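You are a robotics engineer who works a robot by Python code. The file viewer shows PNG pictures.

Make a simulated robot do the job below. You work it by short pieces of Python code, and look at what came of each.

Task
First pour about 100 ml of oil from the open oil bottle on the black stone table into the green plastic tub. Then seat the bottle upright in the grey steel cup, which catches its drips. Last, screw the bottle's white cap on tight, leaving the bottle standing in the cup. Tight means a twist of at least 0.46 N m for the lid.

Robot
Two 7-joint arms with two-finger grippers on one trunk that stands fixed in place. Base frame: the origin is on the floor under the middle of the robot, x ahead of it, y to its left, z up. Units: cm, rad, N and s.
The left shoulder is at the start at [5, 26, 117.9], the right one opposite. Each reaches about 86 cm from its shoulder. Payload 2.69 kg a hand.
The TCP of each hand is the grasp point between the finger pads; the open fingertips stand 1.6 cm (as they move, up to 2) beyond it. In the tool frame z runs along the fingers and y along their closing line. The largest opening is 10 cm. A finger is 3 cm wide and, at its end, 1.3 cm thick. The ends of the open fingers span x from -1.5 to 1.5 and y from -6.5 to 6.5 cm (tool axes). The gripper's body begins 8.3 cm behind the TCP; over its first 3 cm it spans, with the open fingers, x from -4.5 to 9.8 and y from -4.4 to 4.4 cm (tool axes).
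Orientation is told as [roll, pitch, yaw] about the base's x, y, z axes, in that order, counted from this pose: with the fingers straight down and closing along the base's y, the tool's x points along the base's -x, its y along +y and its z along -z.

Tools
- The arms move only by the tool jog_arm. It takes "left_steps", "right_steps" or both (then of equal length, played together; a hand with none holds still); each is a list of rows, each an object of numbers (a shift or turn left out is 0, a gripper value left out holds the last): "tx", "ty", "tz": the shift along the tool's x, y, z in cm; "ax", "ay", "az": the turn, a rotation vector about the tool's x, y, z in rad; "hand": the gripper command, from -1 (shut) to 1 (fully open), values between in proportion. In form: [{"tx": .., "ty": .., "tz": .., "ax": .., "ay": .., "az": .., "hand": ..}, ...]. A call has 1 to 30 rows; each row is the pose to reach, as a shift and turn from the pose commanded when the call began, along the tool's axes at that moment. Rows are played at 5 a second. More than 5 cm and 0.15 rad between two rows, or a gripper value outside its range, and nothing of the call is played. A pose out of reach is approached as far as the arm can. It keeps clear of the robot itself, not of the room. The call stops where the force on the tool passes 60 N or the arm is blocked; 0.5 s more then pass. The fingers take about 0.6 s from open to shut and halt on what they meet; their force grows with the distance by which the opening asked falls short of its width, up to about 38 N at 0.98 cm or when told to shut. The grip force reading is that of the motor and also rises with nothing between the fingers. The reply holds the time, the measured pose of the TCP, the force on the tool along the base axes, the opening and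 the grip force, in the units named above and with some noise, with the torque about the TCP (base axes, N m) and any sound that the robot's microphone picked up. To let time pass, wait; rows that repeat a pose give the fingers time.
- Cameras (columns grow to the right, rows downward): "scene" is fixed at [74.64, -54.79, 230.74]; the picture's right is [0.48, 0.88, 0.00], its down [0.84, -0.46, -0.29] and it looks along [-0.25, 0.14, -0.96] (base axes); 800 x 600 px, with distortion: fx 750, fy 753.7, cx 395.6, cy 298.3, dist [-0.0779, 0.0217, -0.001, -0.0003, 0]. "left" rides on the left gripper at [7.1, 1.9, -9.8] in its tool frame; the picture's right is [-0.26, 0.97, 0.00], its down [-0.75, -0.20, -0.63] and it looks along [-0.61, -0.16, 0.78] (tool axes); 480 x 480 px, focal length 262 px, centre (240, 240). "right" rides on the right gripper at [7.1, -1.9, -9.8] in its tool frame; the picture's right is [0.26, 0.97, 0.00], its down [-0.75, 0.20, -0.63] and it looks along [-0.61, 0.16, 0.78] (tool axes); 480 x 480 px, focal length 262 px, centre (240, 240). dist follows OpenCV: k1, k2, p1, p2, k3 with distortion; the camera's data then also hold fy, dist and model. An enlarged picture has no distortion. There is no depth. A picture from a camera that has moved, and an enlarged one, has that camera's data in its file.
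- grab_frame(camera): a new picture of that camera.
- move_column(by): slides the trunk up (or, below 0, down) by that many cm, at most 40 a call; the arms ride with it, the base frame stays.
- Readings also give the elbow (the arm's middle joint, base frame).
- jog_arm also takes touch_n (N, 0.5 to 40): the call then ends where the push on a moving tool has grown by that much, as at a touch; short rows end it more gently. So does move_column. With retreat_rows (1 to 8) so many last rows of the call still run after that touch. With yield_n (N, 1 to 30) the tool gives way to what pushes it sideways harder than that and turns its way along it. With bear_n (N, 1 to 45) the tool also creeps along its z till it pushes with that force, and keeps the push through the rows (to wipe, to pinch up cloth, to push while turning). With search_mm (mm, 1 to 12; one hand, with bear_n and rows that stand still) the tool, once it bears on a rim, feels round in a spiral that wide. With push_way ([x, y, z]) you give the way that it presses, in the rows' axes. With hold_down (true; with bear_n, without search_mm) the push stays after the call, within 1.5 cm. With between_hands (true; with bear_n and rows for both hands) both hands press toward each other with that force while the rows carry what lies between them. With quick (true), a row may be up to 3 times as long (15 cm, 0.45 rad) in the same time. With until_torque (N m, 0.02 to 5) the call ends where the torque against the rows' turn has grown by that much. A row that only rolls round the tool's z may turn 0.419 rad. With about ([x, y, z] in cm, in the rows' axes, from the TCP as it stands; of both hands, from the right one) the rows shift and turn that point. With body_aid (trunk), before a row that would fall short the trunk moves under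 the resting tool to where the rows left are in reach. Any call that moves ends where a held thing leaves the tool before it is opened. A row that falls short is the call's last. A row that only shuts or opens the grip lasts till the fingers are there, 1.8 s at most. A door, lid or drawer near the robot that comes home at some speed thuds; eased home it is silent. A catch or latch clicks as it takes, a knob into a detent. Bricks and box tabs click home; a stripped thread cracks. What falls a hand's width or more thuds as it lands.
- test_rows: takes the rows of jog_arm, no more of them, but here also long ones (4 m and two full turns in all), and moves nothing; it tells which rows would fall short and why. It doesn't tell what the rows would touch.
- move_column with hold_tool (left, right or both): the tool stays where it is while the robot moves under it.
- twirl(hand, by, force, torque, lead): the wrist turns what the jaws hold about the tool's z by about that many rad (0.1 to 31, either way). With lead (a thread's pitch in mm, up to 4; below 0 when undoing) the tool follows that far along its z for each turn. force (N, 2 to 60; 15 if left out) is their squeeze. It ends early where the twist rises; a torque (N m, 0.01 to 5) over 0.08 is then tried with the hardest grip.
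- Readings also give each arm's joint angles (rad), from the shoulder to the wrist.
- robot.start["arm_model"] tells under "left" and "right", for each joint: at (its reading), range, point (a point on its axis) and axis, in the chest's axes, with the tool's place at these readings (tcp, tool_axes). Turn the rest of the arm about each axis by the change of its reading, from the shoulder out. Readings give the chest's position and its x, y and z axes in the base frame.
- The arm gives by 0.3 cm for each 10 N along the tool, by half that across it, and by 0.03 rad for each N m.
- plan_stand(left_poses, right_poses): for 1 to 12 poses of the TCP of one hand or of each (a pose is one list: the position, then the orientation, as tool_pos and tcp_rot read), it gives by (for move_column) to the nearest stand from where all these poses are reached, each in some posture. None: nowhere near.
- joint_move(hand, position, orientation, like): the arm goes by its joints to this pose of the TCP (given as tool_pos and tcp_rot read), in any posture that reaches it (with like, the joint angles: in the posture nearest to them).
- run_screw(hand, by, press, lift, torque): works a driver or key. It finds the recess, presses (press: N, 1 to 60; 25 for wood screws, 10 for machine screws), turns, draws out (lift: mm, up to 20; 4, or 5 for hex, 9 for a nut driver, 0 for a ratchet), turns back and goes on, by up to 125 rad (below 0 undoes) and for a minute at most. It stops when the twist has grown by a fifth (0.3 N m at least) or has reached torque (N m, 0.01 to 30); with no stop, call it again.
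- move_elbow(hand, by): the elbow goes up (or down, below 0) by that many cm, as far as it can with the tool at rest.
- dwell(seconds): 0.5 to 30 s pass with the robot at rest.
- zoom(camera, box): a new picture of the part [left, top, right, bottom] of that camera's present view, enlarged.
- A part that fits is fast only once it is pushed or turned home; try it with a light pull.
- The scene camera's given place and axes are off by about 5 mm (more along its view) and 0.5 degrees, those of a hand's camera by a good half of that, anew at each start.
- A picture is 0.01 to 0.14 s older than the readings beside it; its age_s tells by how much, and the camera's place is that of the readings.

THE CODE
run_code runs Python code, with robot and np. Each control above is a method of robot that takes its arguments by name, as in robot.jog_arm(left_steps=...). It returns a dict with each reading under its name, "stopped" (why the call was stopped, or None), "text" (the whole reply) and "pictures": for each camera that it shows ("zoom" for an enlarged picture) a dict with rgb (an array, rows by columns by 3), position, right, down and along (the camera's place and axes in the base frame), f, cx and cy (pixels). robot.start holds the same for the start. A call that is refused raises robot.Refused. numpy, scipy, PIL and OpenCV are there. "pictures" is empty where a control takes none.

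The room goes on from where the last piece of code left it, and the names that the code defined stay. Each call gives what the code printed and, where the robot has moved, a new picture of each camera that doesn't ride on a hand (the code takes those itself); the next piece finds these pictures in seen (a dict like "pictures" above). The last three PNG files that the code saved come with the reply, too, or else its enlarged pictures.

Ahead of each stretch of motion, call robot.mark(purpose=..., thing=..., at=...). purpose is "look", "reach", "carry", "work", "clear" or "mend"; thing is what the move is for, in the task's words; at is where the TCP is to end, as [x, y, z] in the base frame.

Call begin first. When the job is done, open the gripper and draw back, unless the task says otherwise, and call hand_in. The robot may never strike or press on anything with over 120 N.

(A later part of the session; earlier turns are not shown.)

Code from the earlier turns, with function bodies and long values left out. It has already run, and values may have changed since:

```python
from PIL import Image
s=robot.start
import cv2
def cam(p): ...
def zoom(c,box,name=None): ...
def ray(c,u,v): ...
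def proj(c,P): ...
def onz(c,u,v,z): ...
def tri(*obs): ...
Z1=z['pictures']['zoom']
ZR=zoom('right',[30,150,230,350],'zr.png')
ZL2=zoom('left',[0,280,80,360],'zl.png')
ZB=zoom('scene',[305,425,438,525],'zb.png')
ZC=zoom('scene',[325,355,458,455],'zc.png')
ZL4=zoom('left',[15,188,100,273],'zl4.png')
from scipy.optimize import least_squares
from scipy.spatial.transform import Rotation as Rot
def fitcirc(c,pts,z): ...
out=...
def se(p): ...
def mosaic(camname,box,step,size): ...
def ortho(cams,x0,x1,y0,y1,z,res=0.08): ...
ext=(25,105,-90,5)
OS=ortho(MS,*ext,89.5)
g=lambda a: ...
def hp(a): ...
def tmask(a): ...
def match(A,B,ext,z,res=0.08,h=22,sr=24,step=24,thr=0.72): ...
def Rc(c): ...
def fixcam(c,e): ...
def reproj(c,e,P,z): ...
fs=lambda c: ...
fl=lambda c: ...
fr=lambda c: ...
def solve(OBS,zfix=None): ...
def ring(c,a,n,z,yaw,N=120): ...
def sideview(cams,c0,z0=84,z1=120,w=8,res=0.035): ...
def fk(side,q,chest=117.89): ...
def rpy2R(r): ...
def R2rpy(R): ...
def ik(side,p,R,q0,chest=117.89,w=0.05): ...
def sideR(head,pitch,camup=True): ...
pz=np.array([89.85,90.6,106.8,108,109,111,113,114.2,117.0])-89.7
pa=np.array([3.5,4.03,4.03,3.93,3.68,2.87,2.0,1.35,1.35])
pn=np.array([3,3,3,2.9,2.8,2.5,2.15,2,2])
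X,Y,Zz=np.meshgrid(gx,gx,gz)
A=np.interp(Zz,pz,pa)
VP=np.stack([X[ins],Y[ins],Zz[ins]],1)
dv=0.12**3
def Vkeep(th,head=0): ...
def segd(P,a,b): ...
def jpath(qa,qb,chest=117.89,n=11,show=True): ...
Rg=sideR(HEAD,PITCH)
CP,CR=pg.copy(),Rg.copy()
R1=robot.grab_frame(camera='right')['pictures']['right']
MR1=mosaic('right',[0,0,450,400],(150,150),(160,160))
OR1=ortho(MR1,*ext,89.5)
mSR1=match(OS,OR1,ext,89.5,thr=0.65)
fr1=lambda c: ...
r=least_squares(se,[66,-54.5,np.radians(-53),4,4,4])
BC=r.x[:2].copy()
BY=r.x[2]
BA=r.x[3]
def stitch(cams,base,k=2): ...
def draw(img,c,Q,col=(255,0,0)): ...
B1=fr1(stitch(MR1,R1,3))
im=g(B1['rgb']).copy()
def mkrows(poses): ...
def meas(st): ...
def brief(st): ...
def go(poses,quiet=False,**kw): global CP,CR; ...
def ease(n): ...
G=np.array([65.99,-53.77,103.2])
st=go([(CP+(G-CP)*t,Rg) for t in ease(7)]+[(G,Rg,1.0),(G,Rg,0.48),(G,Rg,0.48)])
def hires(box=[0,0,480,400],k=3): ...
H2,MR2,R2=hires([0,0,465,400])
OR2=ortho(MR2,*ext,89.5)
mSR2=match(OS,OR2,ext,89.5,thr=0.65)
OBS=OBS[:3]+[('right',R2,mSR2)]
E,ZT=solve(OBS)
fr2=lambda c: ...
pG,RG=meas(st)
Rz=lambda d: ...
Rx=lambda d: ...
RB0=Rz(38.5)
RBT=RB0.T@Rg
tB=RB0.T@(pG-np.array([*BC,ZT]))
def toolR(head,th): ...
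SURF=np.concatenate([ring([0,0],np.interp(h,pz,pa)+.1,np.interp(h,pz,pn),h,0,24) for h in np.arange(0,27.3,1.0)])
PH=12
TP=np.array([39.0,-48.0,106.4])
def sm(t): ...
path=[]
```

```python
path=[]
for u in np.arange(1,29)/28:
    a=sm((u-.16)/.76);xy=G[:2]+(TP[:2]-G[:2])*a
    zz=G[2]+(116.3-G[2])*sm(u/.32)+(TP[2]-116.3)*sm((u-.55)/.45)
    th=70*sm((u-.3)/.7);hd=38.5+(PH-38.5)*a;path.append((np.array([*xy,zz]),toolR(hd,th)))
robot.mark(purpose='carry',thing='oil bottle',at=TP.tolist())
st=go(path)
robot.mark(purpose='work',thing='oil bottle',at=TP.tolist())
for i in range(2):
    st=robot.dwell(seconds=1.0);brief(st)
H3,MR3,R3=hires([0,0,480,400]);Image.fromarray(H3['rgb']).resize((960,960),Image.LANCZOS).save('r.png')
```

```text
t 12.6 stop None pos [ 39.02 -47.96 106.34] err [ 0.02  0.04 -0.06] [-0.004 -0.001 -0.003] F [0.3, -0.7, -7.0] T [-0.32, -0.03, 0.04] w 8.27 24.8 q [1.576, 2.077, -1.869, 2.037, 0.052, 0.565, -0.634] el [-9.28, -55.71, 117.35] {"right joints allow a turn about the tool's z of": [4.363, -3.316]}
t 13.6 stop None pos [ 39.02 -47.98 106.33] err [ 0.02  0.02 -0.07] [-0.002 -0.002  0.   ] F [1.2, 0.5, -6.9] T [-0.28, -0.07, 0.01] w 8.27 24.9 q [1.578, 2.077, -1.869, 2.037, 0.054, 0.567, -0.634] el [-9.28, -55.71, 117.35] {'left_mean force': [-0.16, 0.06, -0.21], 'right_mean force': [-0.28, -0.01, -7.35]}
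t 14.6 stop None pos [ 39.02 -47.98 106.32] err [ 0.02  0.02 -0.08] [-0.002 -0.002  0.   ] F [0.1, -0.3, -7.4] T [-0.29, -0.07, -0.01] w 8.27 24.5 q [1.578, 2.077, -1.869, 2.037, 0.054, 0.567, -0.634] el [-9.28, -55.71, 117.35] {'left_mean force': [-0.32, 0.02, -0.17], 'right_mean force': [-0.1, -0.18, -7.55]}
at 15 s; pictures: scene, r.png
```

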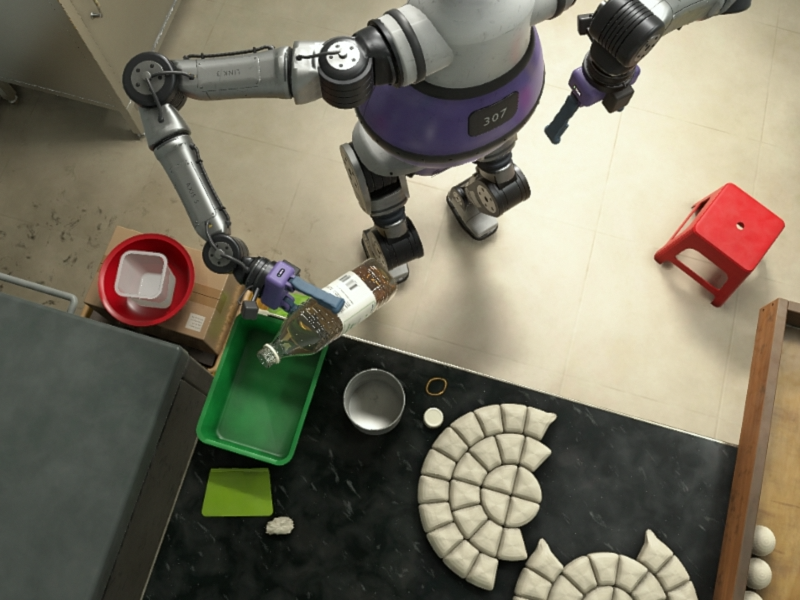

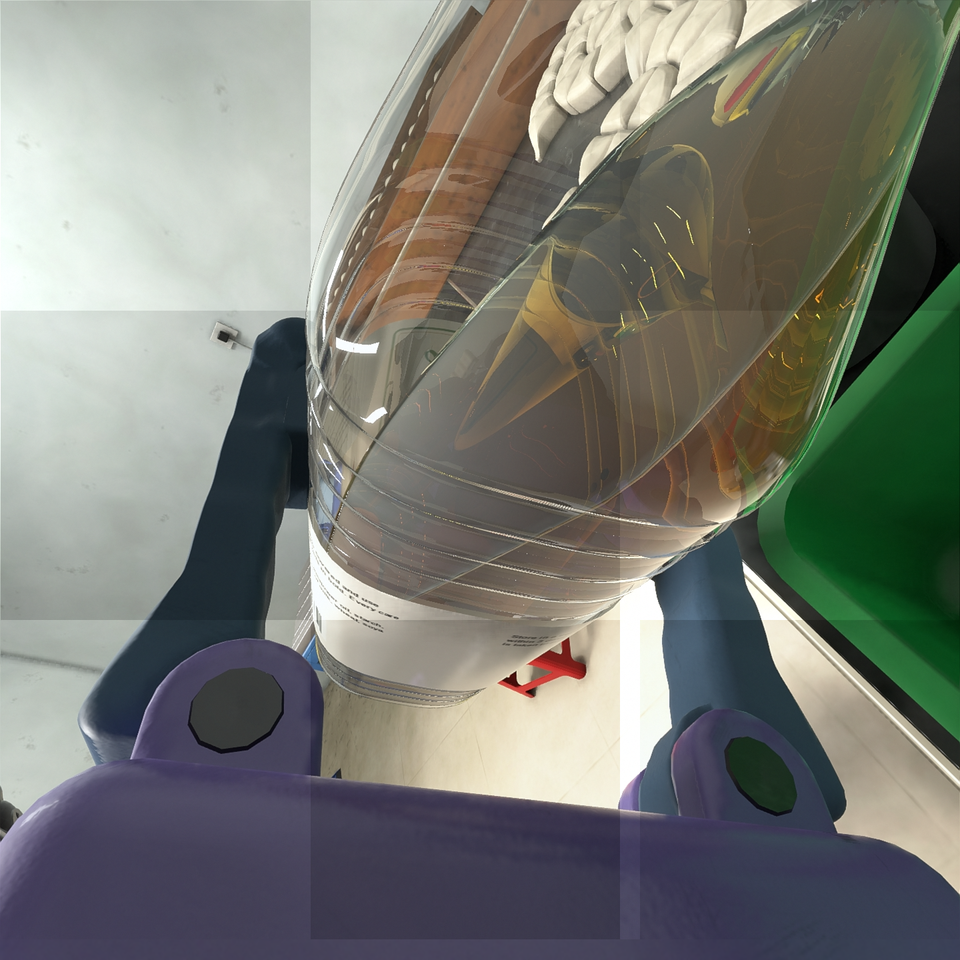

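```python
import time
# camera in bottle frame (from the grasp picture)
c2=fr2(R2);CB=dict(position=RB0.T@(c2['position']-np.array([*BC,ZT])),right=RB0.T@c2['right'],down=RB0.T@c2['down'],along=RB0.T@c2['along'],f=R2['f'],cx=240.,cy=240.)
CB3=dict(CB,f=CB['f']*3,cx=720.,cy=720.)
RBTm=RB0.T@RG
# upright level: outer edge of the oil surface
e0=np.array([(140,228),(185,183),(240,172),(320,184),(410,206),(515,243),(585,293),(622,360),(634,450),(632,540),(95,370)])+[400,200]
def lv(p,e=e0):
    Q=np.array([onz(CB3,u,v,p[0])[:2] for u,v in e])-p[2:4];return np.r_[((abs(Q)**3).sum(1)**(1/3)-p[1]),p[2:4]*0.5]
r=least_squares(lv,[15.7,4.0,0,0]);print('level,a,dx,dy',r.x.round(3),r.fun.round(2))
insC=(X**2+Y**2)<A**2;VC=np.stack([X[insC],Y[insC],Zz[insC]],1)[::7];VS=VP[::7];dv7=dv*7
def upB(st): return (meas(st)[1]@RBTm.T).T@np.array([0,0,1.])
n=upB(st);print(n,np.degrees(np.arccos(n[2])))
for nm,V in(('sq',VS),('circ',VC)):
    k=(V[:,2]<r.x[0]).sum();hh=V@n;d=np.sort(hh)[k];com=V[hh<d].mean(0)
    print(nm,k*dv7,'d',d,'lever',np.linalg.norm(np.cross(com-tB,n)))
def curve(n,d,zs,side):
    a=np.interp(zs,pz,pa);m=np.interp(zs,pz,pn);x=side*a
    for _ in range(3):
        y=(d-n[2]*zs-n[0]*x)/n[1];x=side*a*np.clip(1-abs(y/a)**m,0,1)**(1/m)
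    return np.stack([x,y,zs],1)
im=g(H3['rgb']).copy()
for sd in(-1,1):
    for q in proj(CB3,curve(n,d,np.arange(13,25,.5),sd)): cv2.circle(im,(int(q[0]),int(q[1])),2,(255,0,0),-1)
Image.fromarray(im[:1000,440:]).save('h3.png')
zoom('scene',[220,250,420,400],'zs.png');
```

```text
level,a,dx,dy [16.026  3.702 -0.071 -0.172] [ 0.02  0.07  0.03 -0.09 -0.05 -0.02  0.07  0.09 -0.   -0.07 -0.05 -0.04 -0.09]
[0.0015258  0.93832978 0.34573819] 69.77313600420871
sq 903.1357439999998 d 5.923520765322916 lever 4.191835589254168
circ 803.3921279999998 d 5.851386256959313 lever 4.248628646063191
at 15 s; pictures: h3.png, zs.png
```

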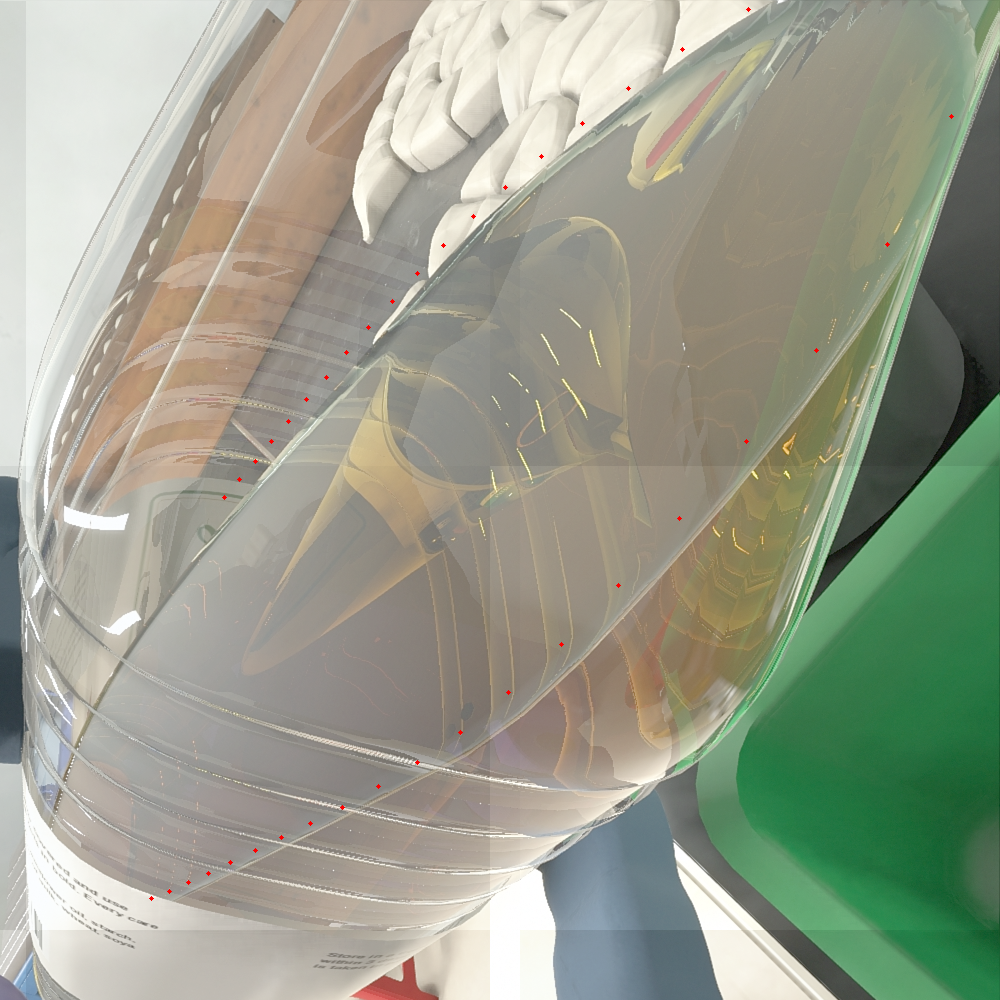

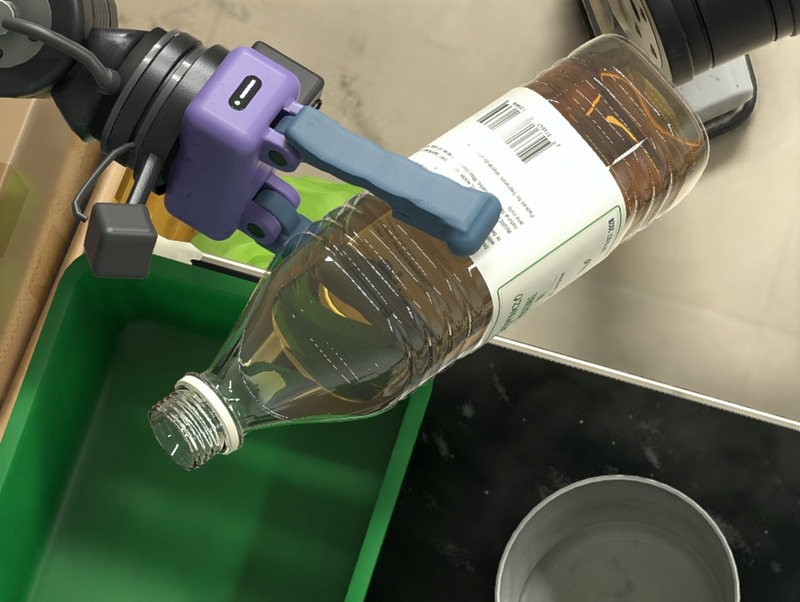

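```python
en=np.array([(170,900),(300,838),(400,787),(500,722),(600,638),(700,528),(800,402),(860,320),(910,243)])+[440,0]
ef=np.array([(100,683),(150,610),(215,540),(280,460),(380,335),(480,225),(560,160),(640,95),(720,38),(770,5)])+[440,0]
def onpl(c,e,n,d):
    o=[]
    for u,v in e:
        p,dd=ray(c,u,v);o.append(p+dd*(d-p@n)/(dd@n))
    return np.array(o)
for d in(5.7,5.8,5.9,6.0):
    a=onpl(CB3,en,n,d);b=onpl(CB3,ef,n,d)
    print(d,'z',a[:,2].round(1),'near',(-a[:,0]).round(2),'far',np.interp(a[:,2],b[:,2],b[:,0]).round(2))
print(CB['position'])
```

```text
5.7 z [13.2 16.1 17.6 18.7 19.7 20.5 21.2 21.7 22. ] near [4.01 4.02 4.   3.85 3.56 3.11 2.58 2.24 1.9 ] far [3.39 3.74 3.84 3.77 3.41 3.02 2.62 2.34 2.06]
5.8 z [13.4 16.2 17.7 18.8 19.8 20.6 21.3 21.7 22.1] near [4.08 4.1  4.07 3.93 3.65 3.2  2.69 2.36 2.02] far [3.14 3.48 3.58 3.52 3.16 2.78 2.39 2.11 1.85]
5.9 z [13.7 16.4 17.9 19.  19.9 20.6 21.4 21.8 22.1] near [4.16 4.18 4.15 4.01 3.74 3.3  2.8  2.47 2.15] far [2.89 3.23 3.32 3.26 2.92 2.55 2.16 1.89 1.63]
6.0 z [13.9 16.6 18.  19.1 19.9 20.7 21.4 21.8 22.1] near [4.24 4.25 4.23 4.09 3.82 3.4  2.91 2.59 2.28] far [2.64 2.97 3.06 3.01 2.67 2.31 1.93 1.67 1.41]
[-7.39174658  1.99429089 23.72203986]
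at 15 s; pictures: none, as the robot has not moved
```

```python
from scipy.ndimage import map_coordinates
def gauge(rgb,n,lo=600,hi=960,plot=False):
    hh=np.sort(VS[::3]@n);Vs=np.arange(lo,hi,2.);ds=hh[(Vs/dv7/3).astype(int)]
    I=cv2.GaussianBlur(np.log(rgb.astype(np.float32)+15),(0,0),0.8);k=rgb.shape[0]/480
    gx_=cv2.Sobel(I,cv2.CV_32F,1,0);gy_=cv2.Sobel(I,cv2.CV_32F,0,1);res=[]
    for sd,zs in((-1,np.arange(15,21.5,.08)),(1,np.arange(14,22,.08))):
        ZS=np.tile(zs,(len(ds),1));a=np.interp(ZS,pz,pa)-.05;m=np.interp(ZS,pz,pn);x=sd*a
        for _ in range(2):
            y=(ds[:,None]-n[2]*ZS-n[0]*x)/n[1];x=sd*a*np.clip(1-abs(y/a)**m,0,1)**(1/m)
        uv=(proj(CB,np.stack([x,y,ZS],-1))*k-.5).astype(np.float32);t=np.gradient(uv,axis=1);t/=np.linalg.norm(t,axis=-1,keepdims=True)+1e-9
        gg=cv2.remap(gx_,uv[...,0],uv[...,1],cv2.INTER_LINEAR)*t[...,1:2]-cv2.remap(gy_,uv[...,0],uv[...,1],cv2.INTER_LINEAR)*t[...,0:1]
        sc=np.sqrt(np.linalg.norm(gg,axis=-1)).mean(1);res.append((Vs[sc.argmax()],round(float(sc.max()/np.median(sc)),2)))
    return res
t0=time.time();print(gauge(R3['rgb'],n),time.time()-t0)
TH=70
def tilt(th,nrows,quiet=False):
    global TH
    st=go([(TP,toolR(PH,TH+(th-TH)*t)) for t in ease(nrows)],quiet=quiet);TH=th;return st
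st=robot.dwell(seconds=2.0);print(st['right_mean force'])
st=tilt(79,8)
p=robot.grab_frame(camera='right')['pictures']['right'];n=upB(st);print(np.degrees(np.arccos(n[2])),gauge(p['rgb'],n))
Image.fromarray(g(p['rgb'])).resize((960,960),Image.LANCZOS).save('r.png')
zoom('scene',[200,310,360,430],'zs.png');
```

```text
[(np.float64(854.0), 1.73), (np.float64(870.0), 2.41)] 0.011430740356445312
[-0.07, 0.07, -7.62]
t 18.4 stop None pos [ 38.99 -47.99 106.37] err [-0.01  0.01 -0.03] [ 0.001  0.001 -0.002] F [-0.5, 0.2, -8.0] T [-0.24, -0.09, -0.01] w 8.27 24.8 q [1.599, 2.066, -1.915, 2.018, 0.147, 0.606, -0.583] el [-9.28, -55.69, 116.71] {"right joints allow a turn about the tool's z of": [4.189, -3.491]}
78.98220041595762 [(np.float64(816.0), 1.85), (np.float64(842.0), 2.55)]
at 19 s; pictures: scene, r.png, zs.png
```

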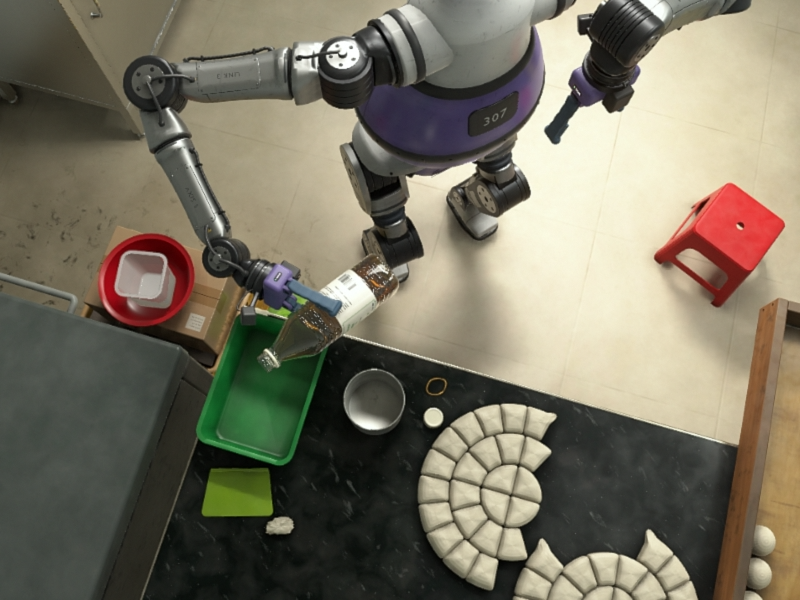

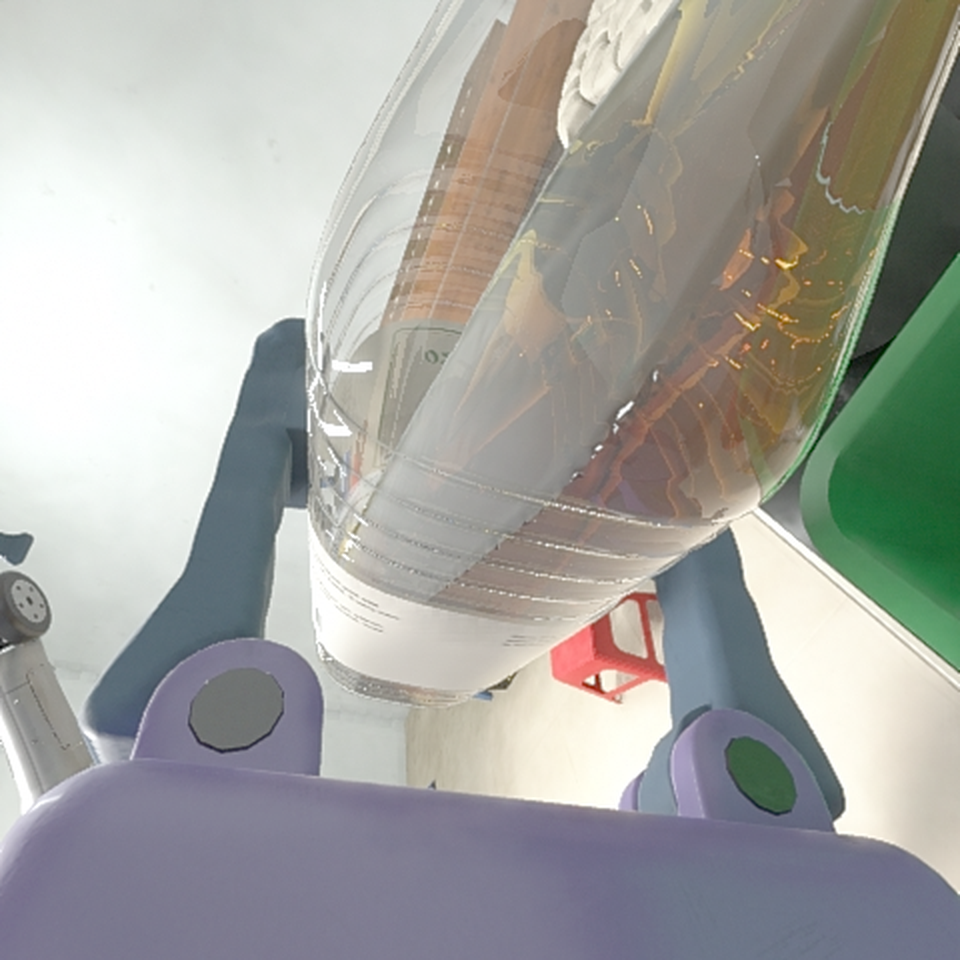

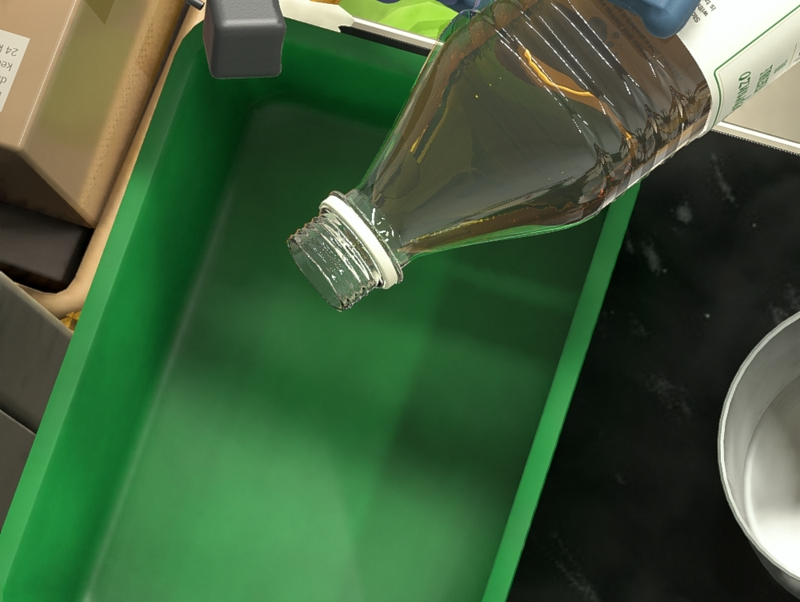

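```python
n70=np.array([0.0015258,0.93832978,0.34573819]);n79=n.copy()
H4,MR4,R4=hires([150,0,460,310])
for nn,im_ in((n70,R3['rgb']),(n70,H3['rgb']),(n79,R4['rgb']),(n79,H4['rgb'])):
    gq=gauge(im_,nn);hh=np.sort(VS@nn);ds=[hh[int(v/dv7)] for v,_ in gq]
    print(gq,np.round(ds,3),'circ',[round(((VC@nn)<d).sum()*dv7) for d in ds],'lip',(nn@[0,-1.35,27.2]).round(2))
for a0 in(3.8,3.9,4.0):
    r=least_squares(lambda p:lv([p[0],a0,p[1],p[2]]),[15.7,0,0]);print(a0,r.x.round(2),abs(r.fun).max().round(2),(VS[:,2]<r.x[0]).sum()*dv7,(VC[:,2]<r.x[0]).sum()*dv7)
Image.fromarray(g(H4['rgb'])[:1000,440:]).save('h4.png')
```

```text
[(np.float64(854.0), 1.73), (np.float64(870.0), 2.41)] [5.525 5.655] circ [766, 781] lip 8.14
[(np.float64(864.0), 2.02), (np.float64(864.0), 3.03)] [5.605 5.605] circ [775, 775] lip 8.14
[(np.float64(820.0), 1.66), (np.float64(826.0), 2.39)] [3.388 3.424] circ [746, 752] lip 3.87
[(np.float64(818.0), 2.1), (np.float64(822.0), 3.22)] [3.376 3.401] circ [744, 748] lip 3.87
Traceback (most recent call last):
  File "code21", line 8, in <module>
    r=least_squares(lambda p:lv([p[0],a0,p[1],p[2]]),[15.7,0,0]);print(a0,r.x.round(2),abs(r.fun).max().round(2),(VS[:,2]<r.x[0]).sum()*dv7,(VC[:,2]<r.x[0]).sum()*dv7)
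  File "code21", line 8, in <lambda>
    r=least_squares(lambda p:lv([p[0],a0,p[1],p[2]]),[15.7,0,0]);print(a0,r.x.round(2),abs(r.fun).max().round(2),(VS[:,2]<r.x[0]).sum()*dv7,(VC[:,2]<r.x[0]).sum()*dv7)
                             ~~^^^^^^^^^^^^^^^^^^^^^
  File "code18", line 10, in lv
    Q=np.array([onz(CB3,u,v,p[0])[:2] for u,v in e])-p[2:4];return np.r_[((abs(Q)**3).sum(1)**(1/3)-p[1]),p[2:4]*0.5]
                                                                                                          ~~~~~~^~~~
TypeError: can't multiply sequence by non-int of type 'float'
at 19 s; pictures: 112_zoom.png, 113_zoom.png, 114_zoom.png
```

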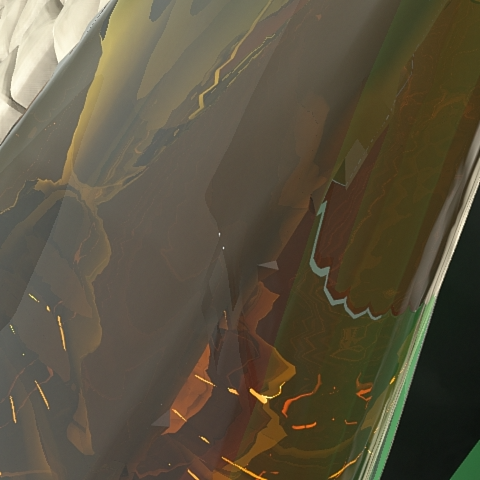

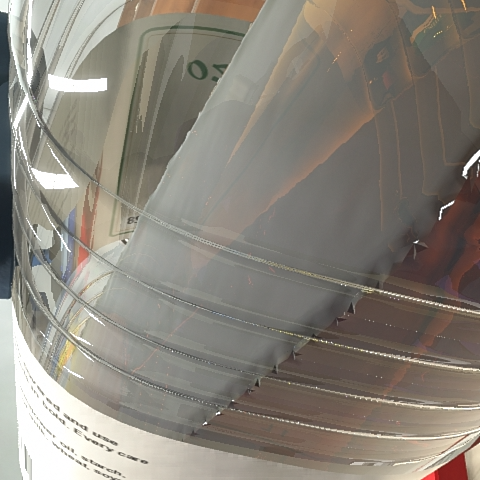

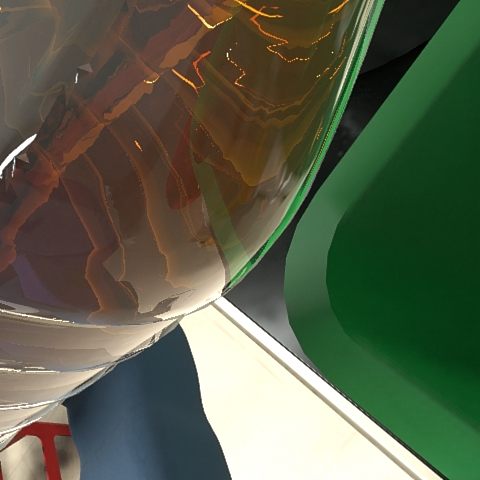

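```python
def rd(st,show=True):
    gf=robot.grab_frame(camera='right');p=gf['pictures']['right'];nn=upB(st);gq=gauge(p['rgb'],nn)
    if show: print(st['clock'],round(np.degrees(np.arccos(nn[2])),2),[(int(a),b) for a,b in gq],st.get('right_mean force'),st['right_torque'])
    return gq,p,nn
for i in range(2):
    st=robot.dwell(seconds=1.0);gq,p,n=rd(st)
H4,MR4,R4=hires([150,0,460,310]);print(gauge(H4['rgb'],n))
Image.fromarray(g(H4['rgb'])[:1000,440:]).save('h4.png')
zoom('scene',[200,310,360,430],'zs.png');
for a0 in(3.8,3.9,4.0):
    r=least_squares(lambda p:lv(np.array([p[0],a0,p[1],p[2]])),[15.7,0,0]);print(a0,r.x.round(2),abs(r.fun).max().round(2),(VS[:,2]<r.x[0]).sum()*dv7,(VC[:,2]<r.x[0]).sum()*dv7)
```

```text
20.0 78.98 [(820, 1.64), (826, 2.39)] [-0.15, -0.01, -7.53] [-0.23, -0.06, -0.01]
21.0 78.98 [(820, 1.59), (826, 2.37)] [0.32, -0.22, -7.66] [-0.26, -0.06, 0.0]
[(np.float64(818.0), 2.02), (np.float64(822.0), 3.19)]
3.8 [15.86  0.05 -0.21] 0.11 896.0716799999998 797.0780159999998
3.9 [15.7   0.18 -0.25] 0.13 888.5479679999999 791.2961279999998
4.0 [15.53  0.3  -0.29] 0.15 875.3270399999998 778.8977279999998
at 21 s; pictures: scene, h4.png, zs.png
```

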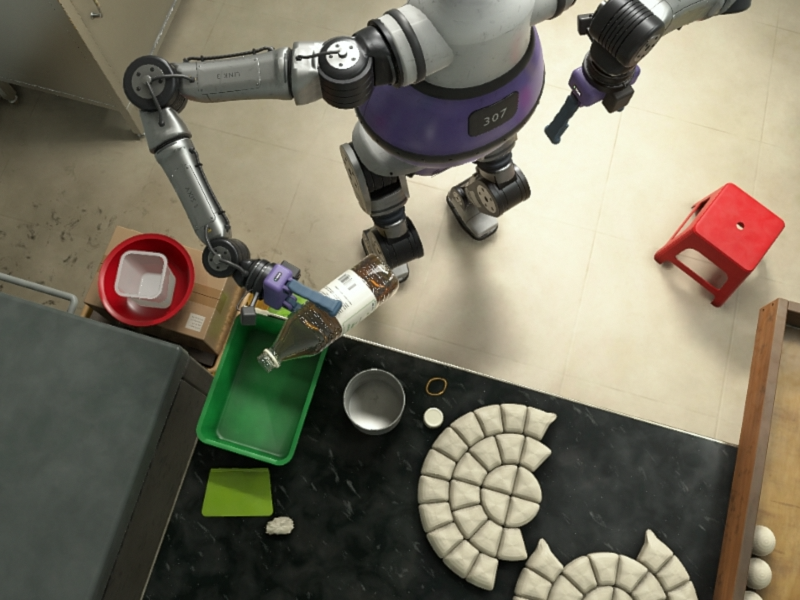

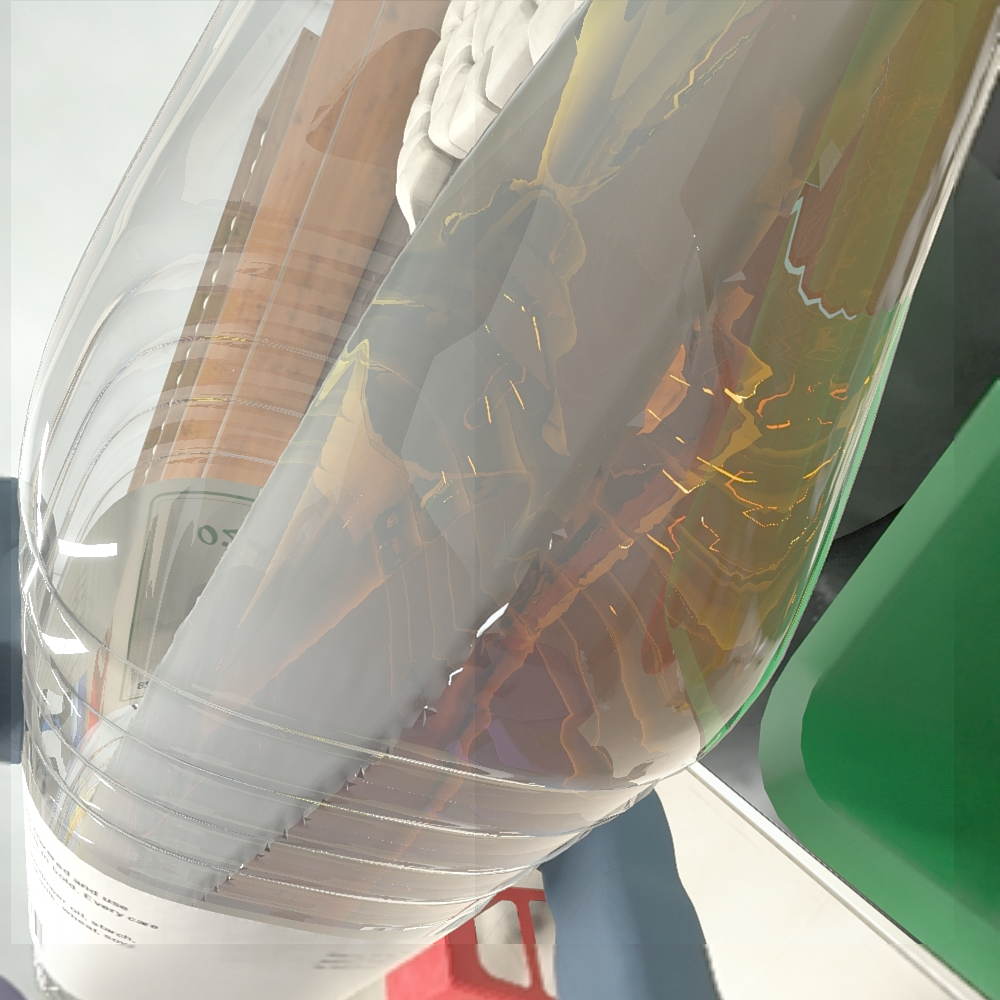

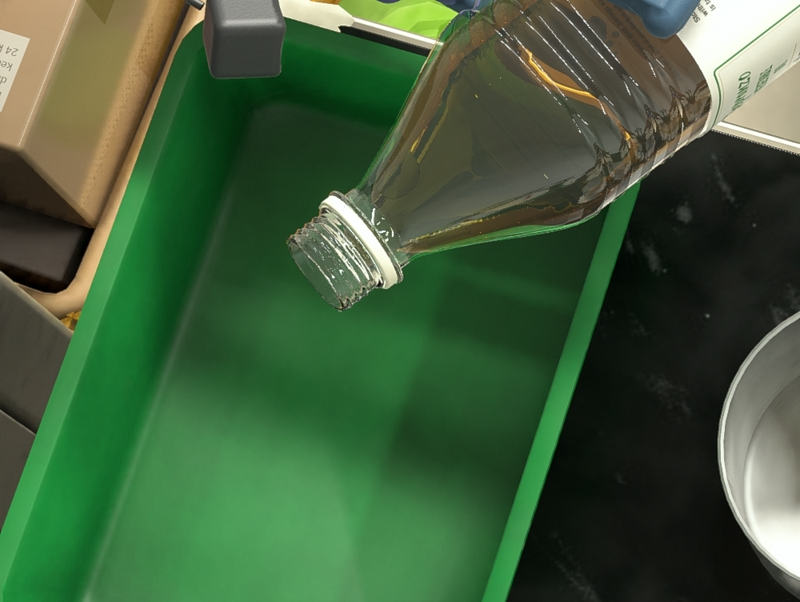

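```python
gx2=np.arange(-4.68,4.7,0.13);X2,Y2,Z2_=np.meshgrid(gx2,gx2,np.arange(0.2,27.2,0.15))
jit=np.random.default_rng(1);PT=np.stack([X2.ravel(),Y2.ravel(),Z2_.ravel()],1);PT=PT+jit.uniform(-.5,.5,PT.shape)*[.13,.13,.15];dv2=.13*.13*.15
def cav(kind,k):
    a=np.interp(PT[:,2],pz,pa);m=np.interp(PT[:,2],pz,pn);ok=True
    if kind=='blend': a=a+(4.03-a)*k
    if kind=='blendc': a=a+(4.03-a)*k;m=2
    if kind=='narrow': a=np.minimum(a,4.03-k)
    if kind=='narrowc': a=np.minimum(a,4.03-k);m=2
    if kind=='floorc': ok=PT[:,2]>k;m=2
    return PT[((abs(PT[:,0]/a)**m+abs(PT[:,1]/a)**m)<1)&ok]
nth=lambda t:np.array([0,np.sin(np.radians(t)),np.cos(np.radians(t))])
for kind,k in[('blend',.2),('blend',.4),('blendc',.15),('blendc',.3),('narrow',.4),('narrowc',.4),('floorc',1),('floorc',2)]:
    V=cav(kind,k);v=[((V@nn)<d).sum()*dv2 for nn,d in((nth(0),15.7),(n70,5.61),(n79,3.39))];v1=(V[:,2]<13.8).sum()
    print(kind,k,np.round(v),'target d',[round(np.sort(V@nth(t))[v1],2) for t in(69.77,79,84)])
VF=cav('blendc',.25);V0m=((VF@n79)<3.40).sum();VF=VF[jit.permutation(len(VF))[:60000]];N0=((VF@n79)<3.40).sum();V0=815.
def gauge2(rgb,n,lo=-30,hi=200):
    hh=np.sort(VF@n);Ps=np.arange(lo,hi,2.);ds=hh[(N0*(1-Ps/V0)).astype(int)]
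    I=cv2.GaussianBlur(np.log(rgb.astype(np.float32)+15),(0,0),0.8);k=rgb.shape[0]/480
    gx_=cv2.Sobel(I,cv2.CV_32F,1,0);gy_=cv2.Sobel(I,cv2.CV_32F,0,1);res=[];tot=0
    for sd,zs in((-1,np.arange(15,21.5,.08)),(1,np.arange(14,22,.08))):
        ZS=np.tile(zs,(len(ds),1));a=np.interp(ZS,pz,pa)-.05;m=np.interp(ZS,pz,pn);x=sd*a
        for _ in range(2):
            y=(ds[:,None]-n[2]*ZS-n[0]*x)/n[1];x=sd*a*np.clip(1-abs(y/a)**m,0,1)**(1/m)
        uv=(proj(CB,np.stack([x,y,ZS],-1))*k-.5).astype(np.float32);t=np.gradient(uv,axis=1);t/=np.linalg.norm(t,axis=-1,keepdims=True)+1e-9
        gg=cv2.remap(gx_,uv[...,0],uv[...,1],cv2.INTER_LINEAR)*t[...,1:2]-cv2.remap(gy_,uv[...,0],uv[...,1],cv2.INTER_LINEAR)*t[...,0:1]
        sc=np.sqrt(np.linalg.norm(gg,axis=-1)).mean(1);sc/=np.median(sc);tot=tot+sc;res.append((int(Ps[sc.argmax()]),round(float(sc.max()),2)))
    tot=np.convolve(tot,np.ones(3),'same')
    return float(Ps[tot.argmax()]),res
print(gauge2(R3['rgb'],n70),gauge2(R4['rgb'],n79))
def rd(st):
    p=robot.grab_frame(camera='right')['pictures']['right'];nn=upB(st);Pm,res=gauge2(p['rgb'],nn)
    print(st['clock'],round(np.degrees(np.arccos(nn[2])),2),Pm,res,st.get('right_mean force'),st['right_torque'])
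    return Pm,p,nn
st=tilt(81.5,4,True);Pm,p,n=rd(st)
st=robot.dwell(seconds=0.6);Pm,p,n=rd(st)
zoom('scene',[200,310,360,430],'zs.png');Image.fromarray(g(p['rgb'])).save('r.png')
```

```text
blend 0.2 [889. 871. 833.] target d [np.float64(4.94), np.float64(3.1), np.float64(2.05)]
blend 0.4 [890. 878. 850.] target d [np.float64(4.91), np.float64(3.03), np.float64(1.94)]
blendc 0.15 [790. 780. 754.] target d [np.float64(4.91), np.float64(3.03), np.float64(1.97)]
blendc 0.3 [791. 784. 765.] target d [np.float64(4.89), np.float64(2.98), np.float64(1.9)]
narrow 0.4 [725. 723. 699.] target d [np.float64(4.85), np.float64(2.99), np.float64(1.97)]
narrowc 0.4 [645. 648. 635.] target d [np.float64(4.83), np.float64(2.92), np.float64(1.88)]
floorc 1 [750. 737. 708.] target d [np.float64(4.92), np.float64(3.05), np.float64(1.99)]
floorc 2 [699. 686. 660.] target d [np.float64(4.92), np.float64(3.02), np.float64(1.93)]
(-22.0, [(-10, 1.72), (-26, 2.45)]) (0.0, [(2, 1.54), (-4, 2.38)])
22.4 81.25 2.0 [(-30, 1.82), (2, 2.68)] None [-0.21, -0.04, 0.02]
23.2 81.25 0.0 [(-30, 1.74), (0, 2.79)] [0.24, 0.24, -7.65] [-0.21, -0.05, 0.01]
at 24 s; pictures: scene, zs.png, r.png
```

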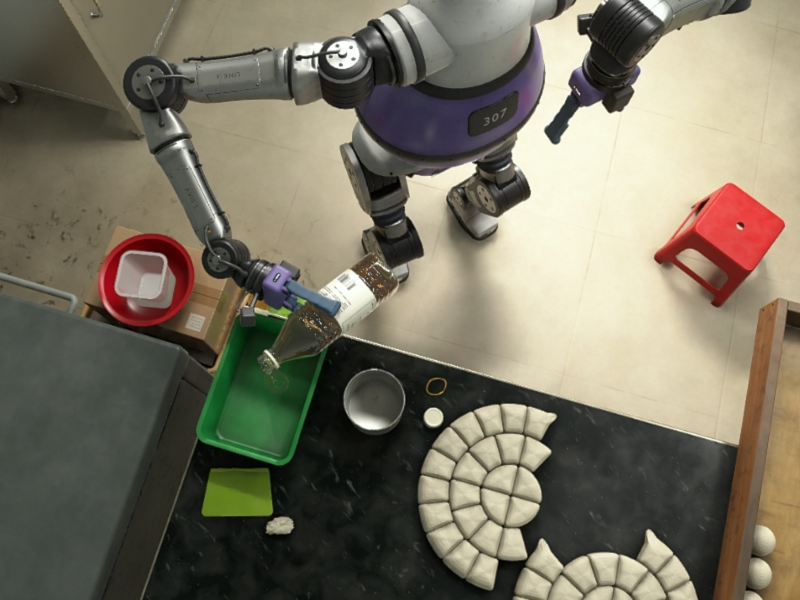

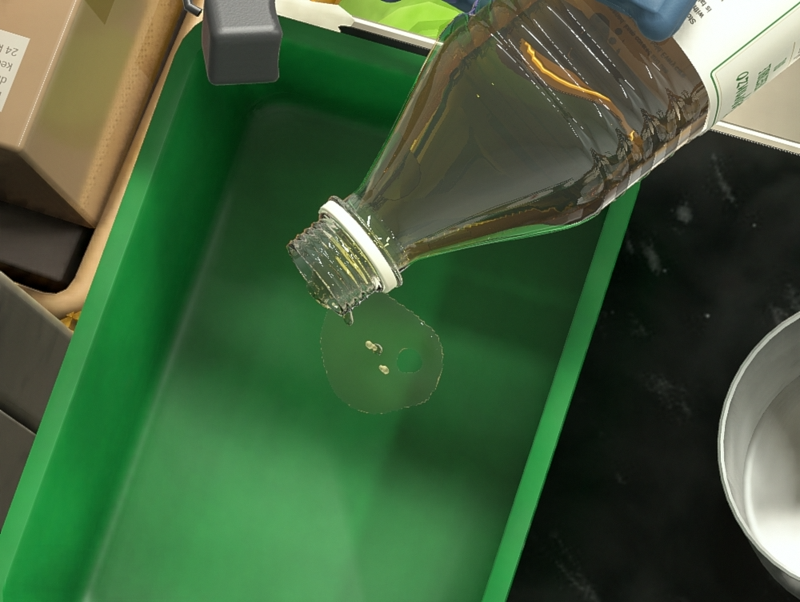

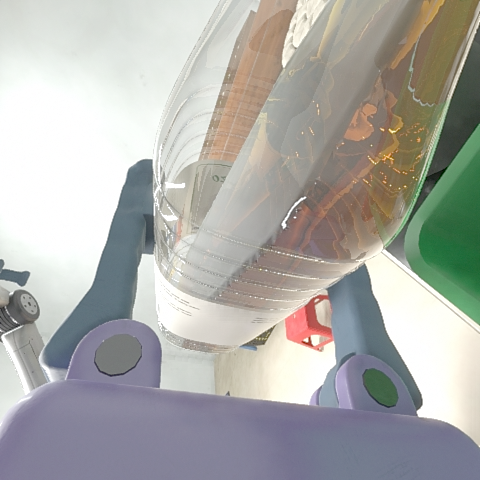

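```python
log=[];pics=[]
def rd2(st):
    p=robot.grab_frame(camera='right')['pictures']['right'];nn=upB(st);Pm,res=gauge2(p['rgb'],nn);pics.append((p['rgb'],nn))
    print(st['clock'],round(np.degrees(np.arccos(nn[2])),2),Pm,res,st.get('right_mean force'),st['right_torque'])
    log.append((st['clock'],res[1][0]));return res[1][0]
st=tilt(83.2,3,True);Pm=rd2(st);tstart=st['clock'];fz=[]
while True:
    k=max(0,len(log)-3);rate=(log[-1][1]-log[k][1])/(log[-1][0]-log[k][0]) if len(log)>1 else 0
    if Pm+max(rate,0)*0.7>=97 or st['clock']-tstart>13 or (len(fz)>=3 and np.mean(fz[-3:])>-6.45): break
    if len(log)>1 and rate<min(14,(112-Pm)/3) and TH<85.3: st=tilt(TH+0.7,2,True)
    else: st=robot.dwell(seconds=0.5);fz.append(st['right_mean force'][2])
    Pm=rd2(st)
st=tilt(78.8,3,True);rd2(st)
st=robot.dwell(seconds=4.0);rd2(st)
zoom('scene',[180,300,400,470],'zs.png');Image.fromarray(g(np.hstack([pics[-3][0],pics[-1][0]]))).save('r.png')
```

```text
28.0 83.18 2.0 [(8, 2.5), (-2, 2.58)] None [-0.19, -0.07, 0.0]
28.8 83.18 20.0 [(-12, 1.9), (22, 2.65)] [-0.08, -0.29, -7.15] [-0.23, -0.03, 0.03]
29.5 83.18 34.0 [(34, 2.1), (36, 2.29)] [0.09, 0.0, -7.31] [-0.2, -0.05, -0.02]
30.2 83.18 44.0 [(12, 1.81), (44, 2.69)] [0.03, 0.13, -7.43] [-0.17, -0.06, 0.0]
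30.9 83.18 52.0 [(52, 2.12), (50, 2.69)] [0.11, -0.14, -6.63] [-0.21, -0.05, -0.01]
31.7 83.67 64.0 [(66, 1.94), (62, 2.65)] None [-0.22, -0.04, -0.02]
32.8 84.76 74.0 [(78, 2.03), (72, 2.61)] None [-0.19, -0.07, -0.04]
33.6 85.03 92.0 [(78, 1.98), (92, 2.61)] None [-0.17, -0.07, -0.01]
34.8 78.77 134.0 [(78, 1.34), (134, 2.16)] None [-0.26, -0.04, 0.01]
39.0 78.81 118.0 [(116, 1.61), (120, 2.16)] [0.09, -0.12, -6.48] [-0.25, -0.03, 0.05]
at 39 s; pictures: scene, zs.png, r.png
```

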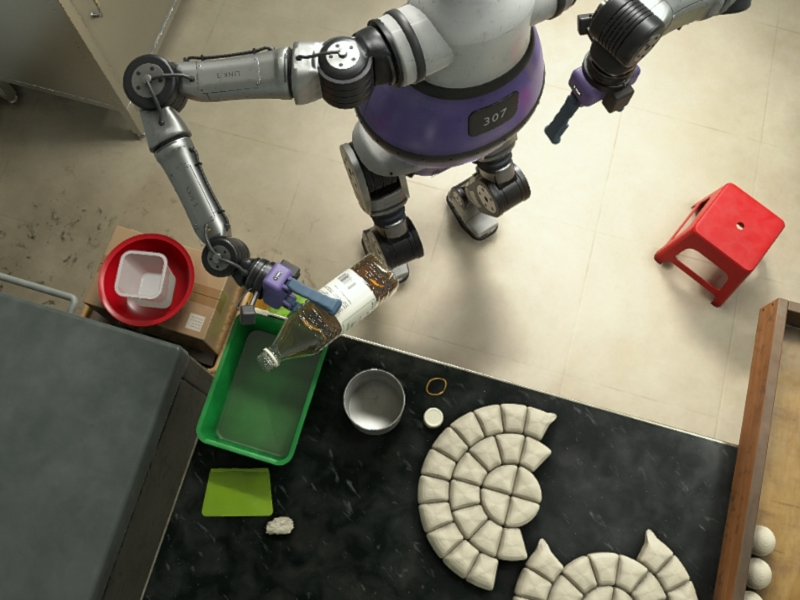

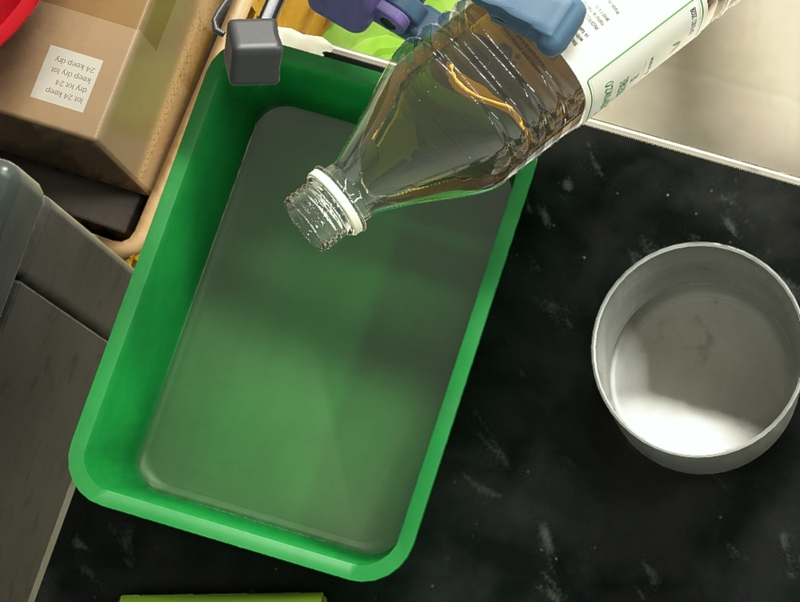

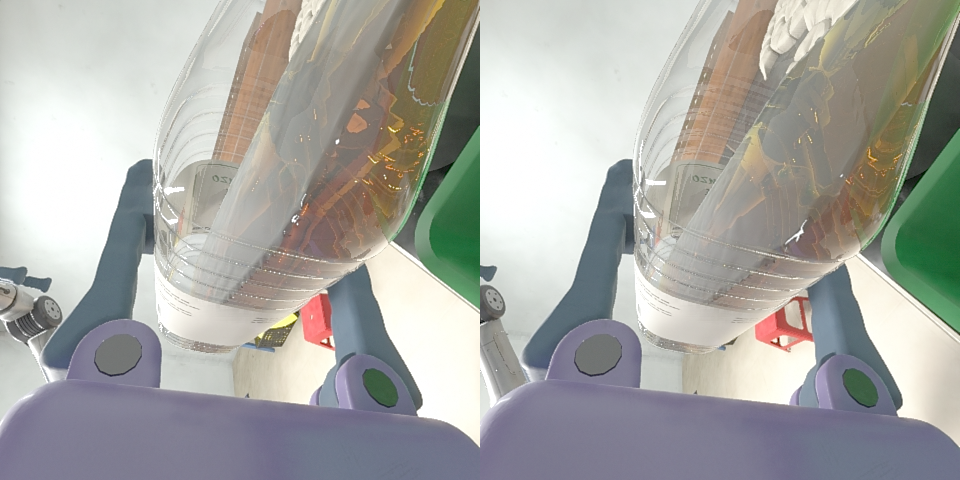

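```python
print(fitcirc(fs(ZC),[(296,85),(112,266),(481,268),(296,451),(167,138),(426,138)],99.5),fitcirc(fr1(R1),np.array([(5,306),(110,284),(200,299),(10,523),(70,532),(160,521)])/2,99.5))
CUP=np.array([54.56,-47.42]);SH=30
TA=np.array([*CUP,114.3]);path=[]
for u in np.arange(1,25)/24:
    a=sm((u-.2)/.75);xy=TP[:2]+(TA[:2]-TP[:2])*a
    zz=TP[2]+(116.2-TP[2])*sm(u/.55)+(TA[2]-116.2)*sm((u-.72)/.28)
    th=TH*(1-sm(u/.85));hd=PH+(SH-PH)*a;p=np.array([*xy,zz]);path.append((p,toolR(hd,th)))
    W=(SURF-tB)@(Rz(hd)@Rx(th)).T+p
    dc=np.hypot(np.maximum(np.hypot(W[:,0]-54.55,W[:,1]+47.4)-5.45,0),np.maximum(W[:,2]-99.5,0)).min()
    d=W[:,:2]-[42.4,-63.6];al=abs(d@[.719,-.695])-13;ac=abs(d@[.695,.719])-9
    dt=np.sqrt(np.maximum(al,0)**2+np.maximum(ac,0)**2+np.maximum(W[:,2]-97.5,0)**2).min()
    assert dc>1.2 and dt>2,(u,dc,dt)
robot.mark(purpose='carry',thing='oil bottle',at=[*CUP.tolist(),103.5])
st=go(path)
H5,MR5,R5=hires([0,0,465,400]);Image.fromarray(g(H5['rgb'])[200:1300,300:1300]).save('h5.png')
ZS5=zoom('scene',[305,340,438,440],'zs.png');ZL5=zoom('left',[0,170,140,310],'zl.png')
```

```text
(array([ 54.57, -47.44,   5.4 ]), np.float64(0.02)) (array([ 54.53, -47.43,   5.42]), np.float64(0.08))
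t 44.1 stop None pos [ 54.42 -47.39 114.27] err [-0.14  0.03 -0.03] [ 0.003 -0.002  0.005] F [-0.4, 0.3, -6.1] T [0.04, -0.03, -0.01] w 8.26 24.0 q [1.107, 1.604, -1.018, 1.724, -0.813, 0.583, -0.784] el [5.92, -59.06, 118.52] {"right joints allow a turn about the tool's z of": [3.665, -2.094]}
at 44 s; pictures: scene, h5.png, zs.png, zl.png
```

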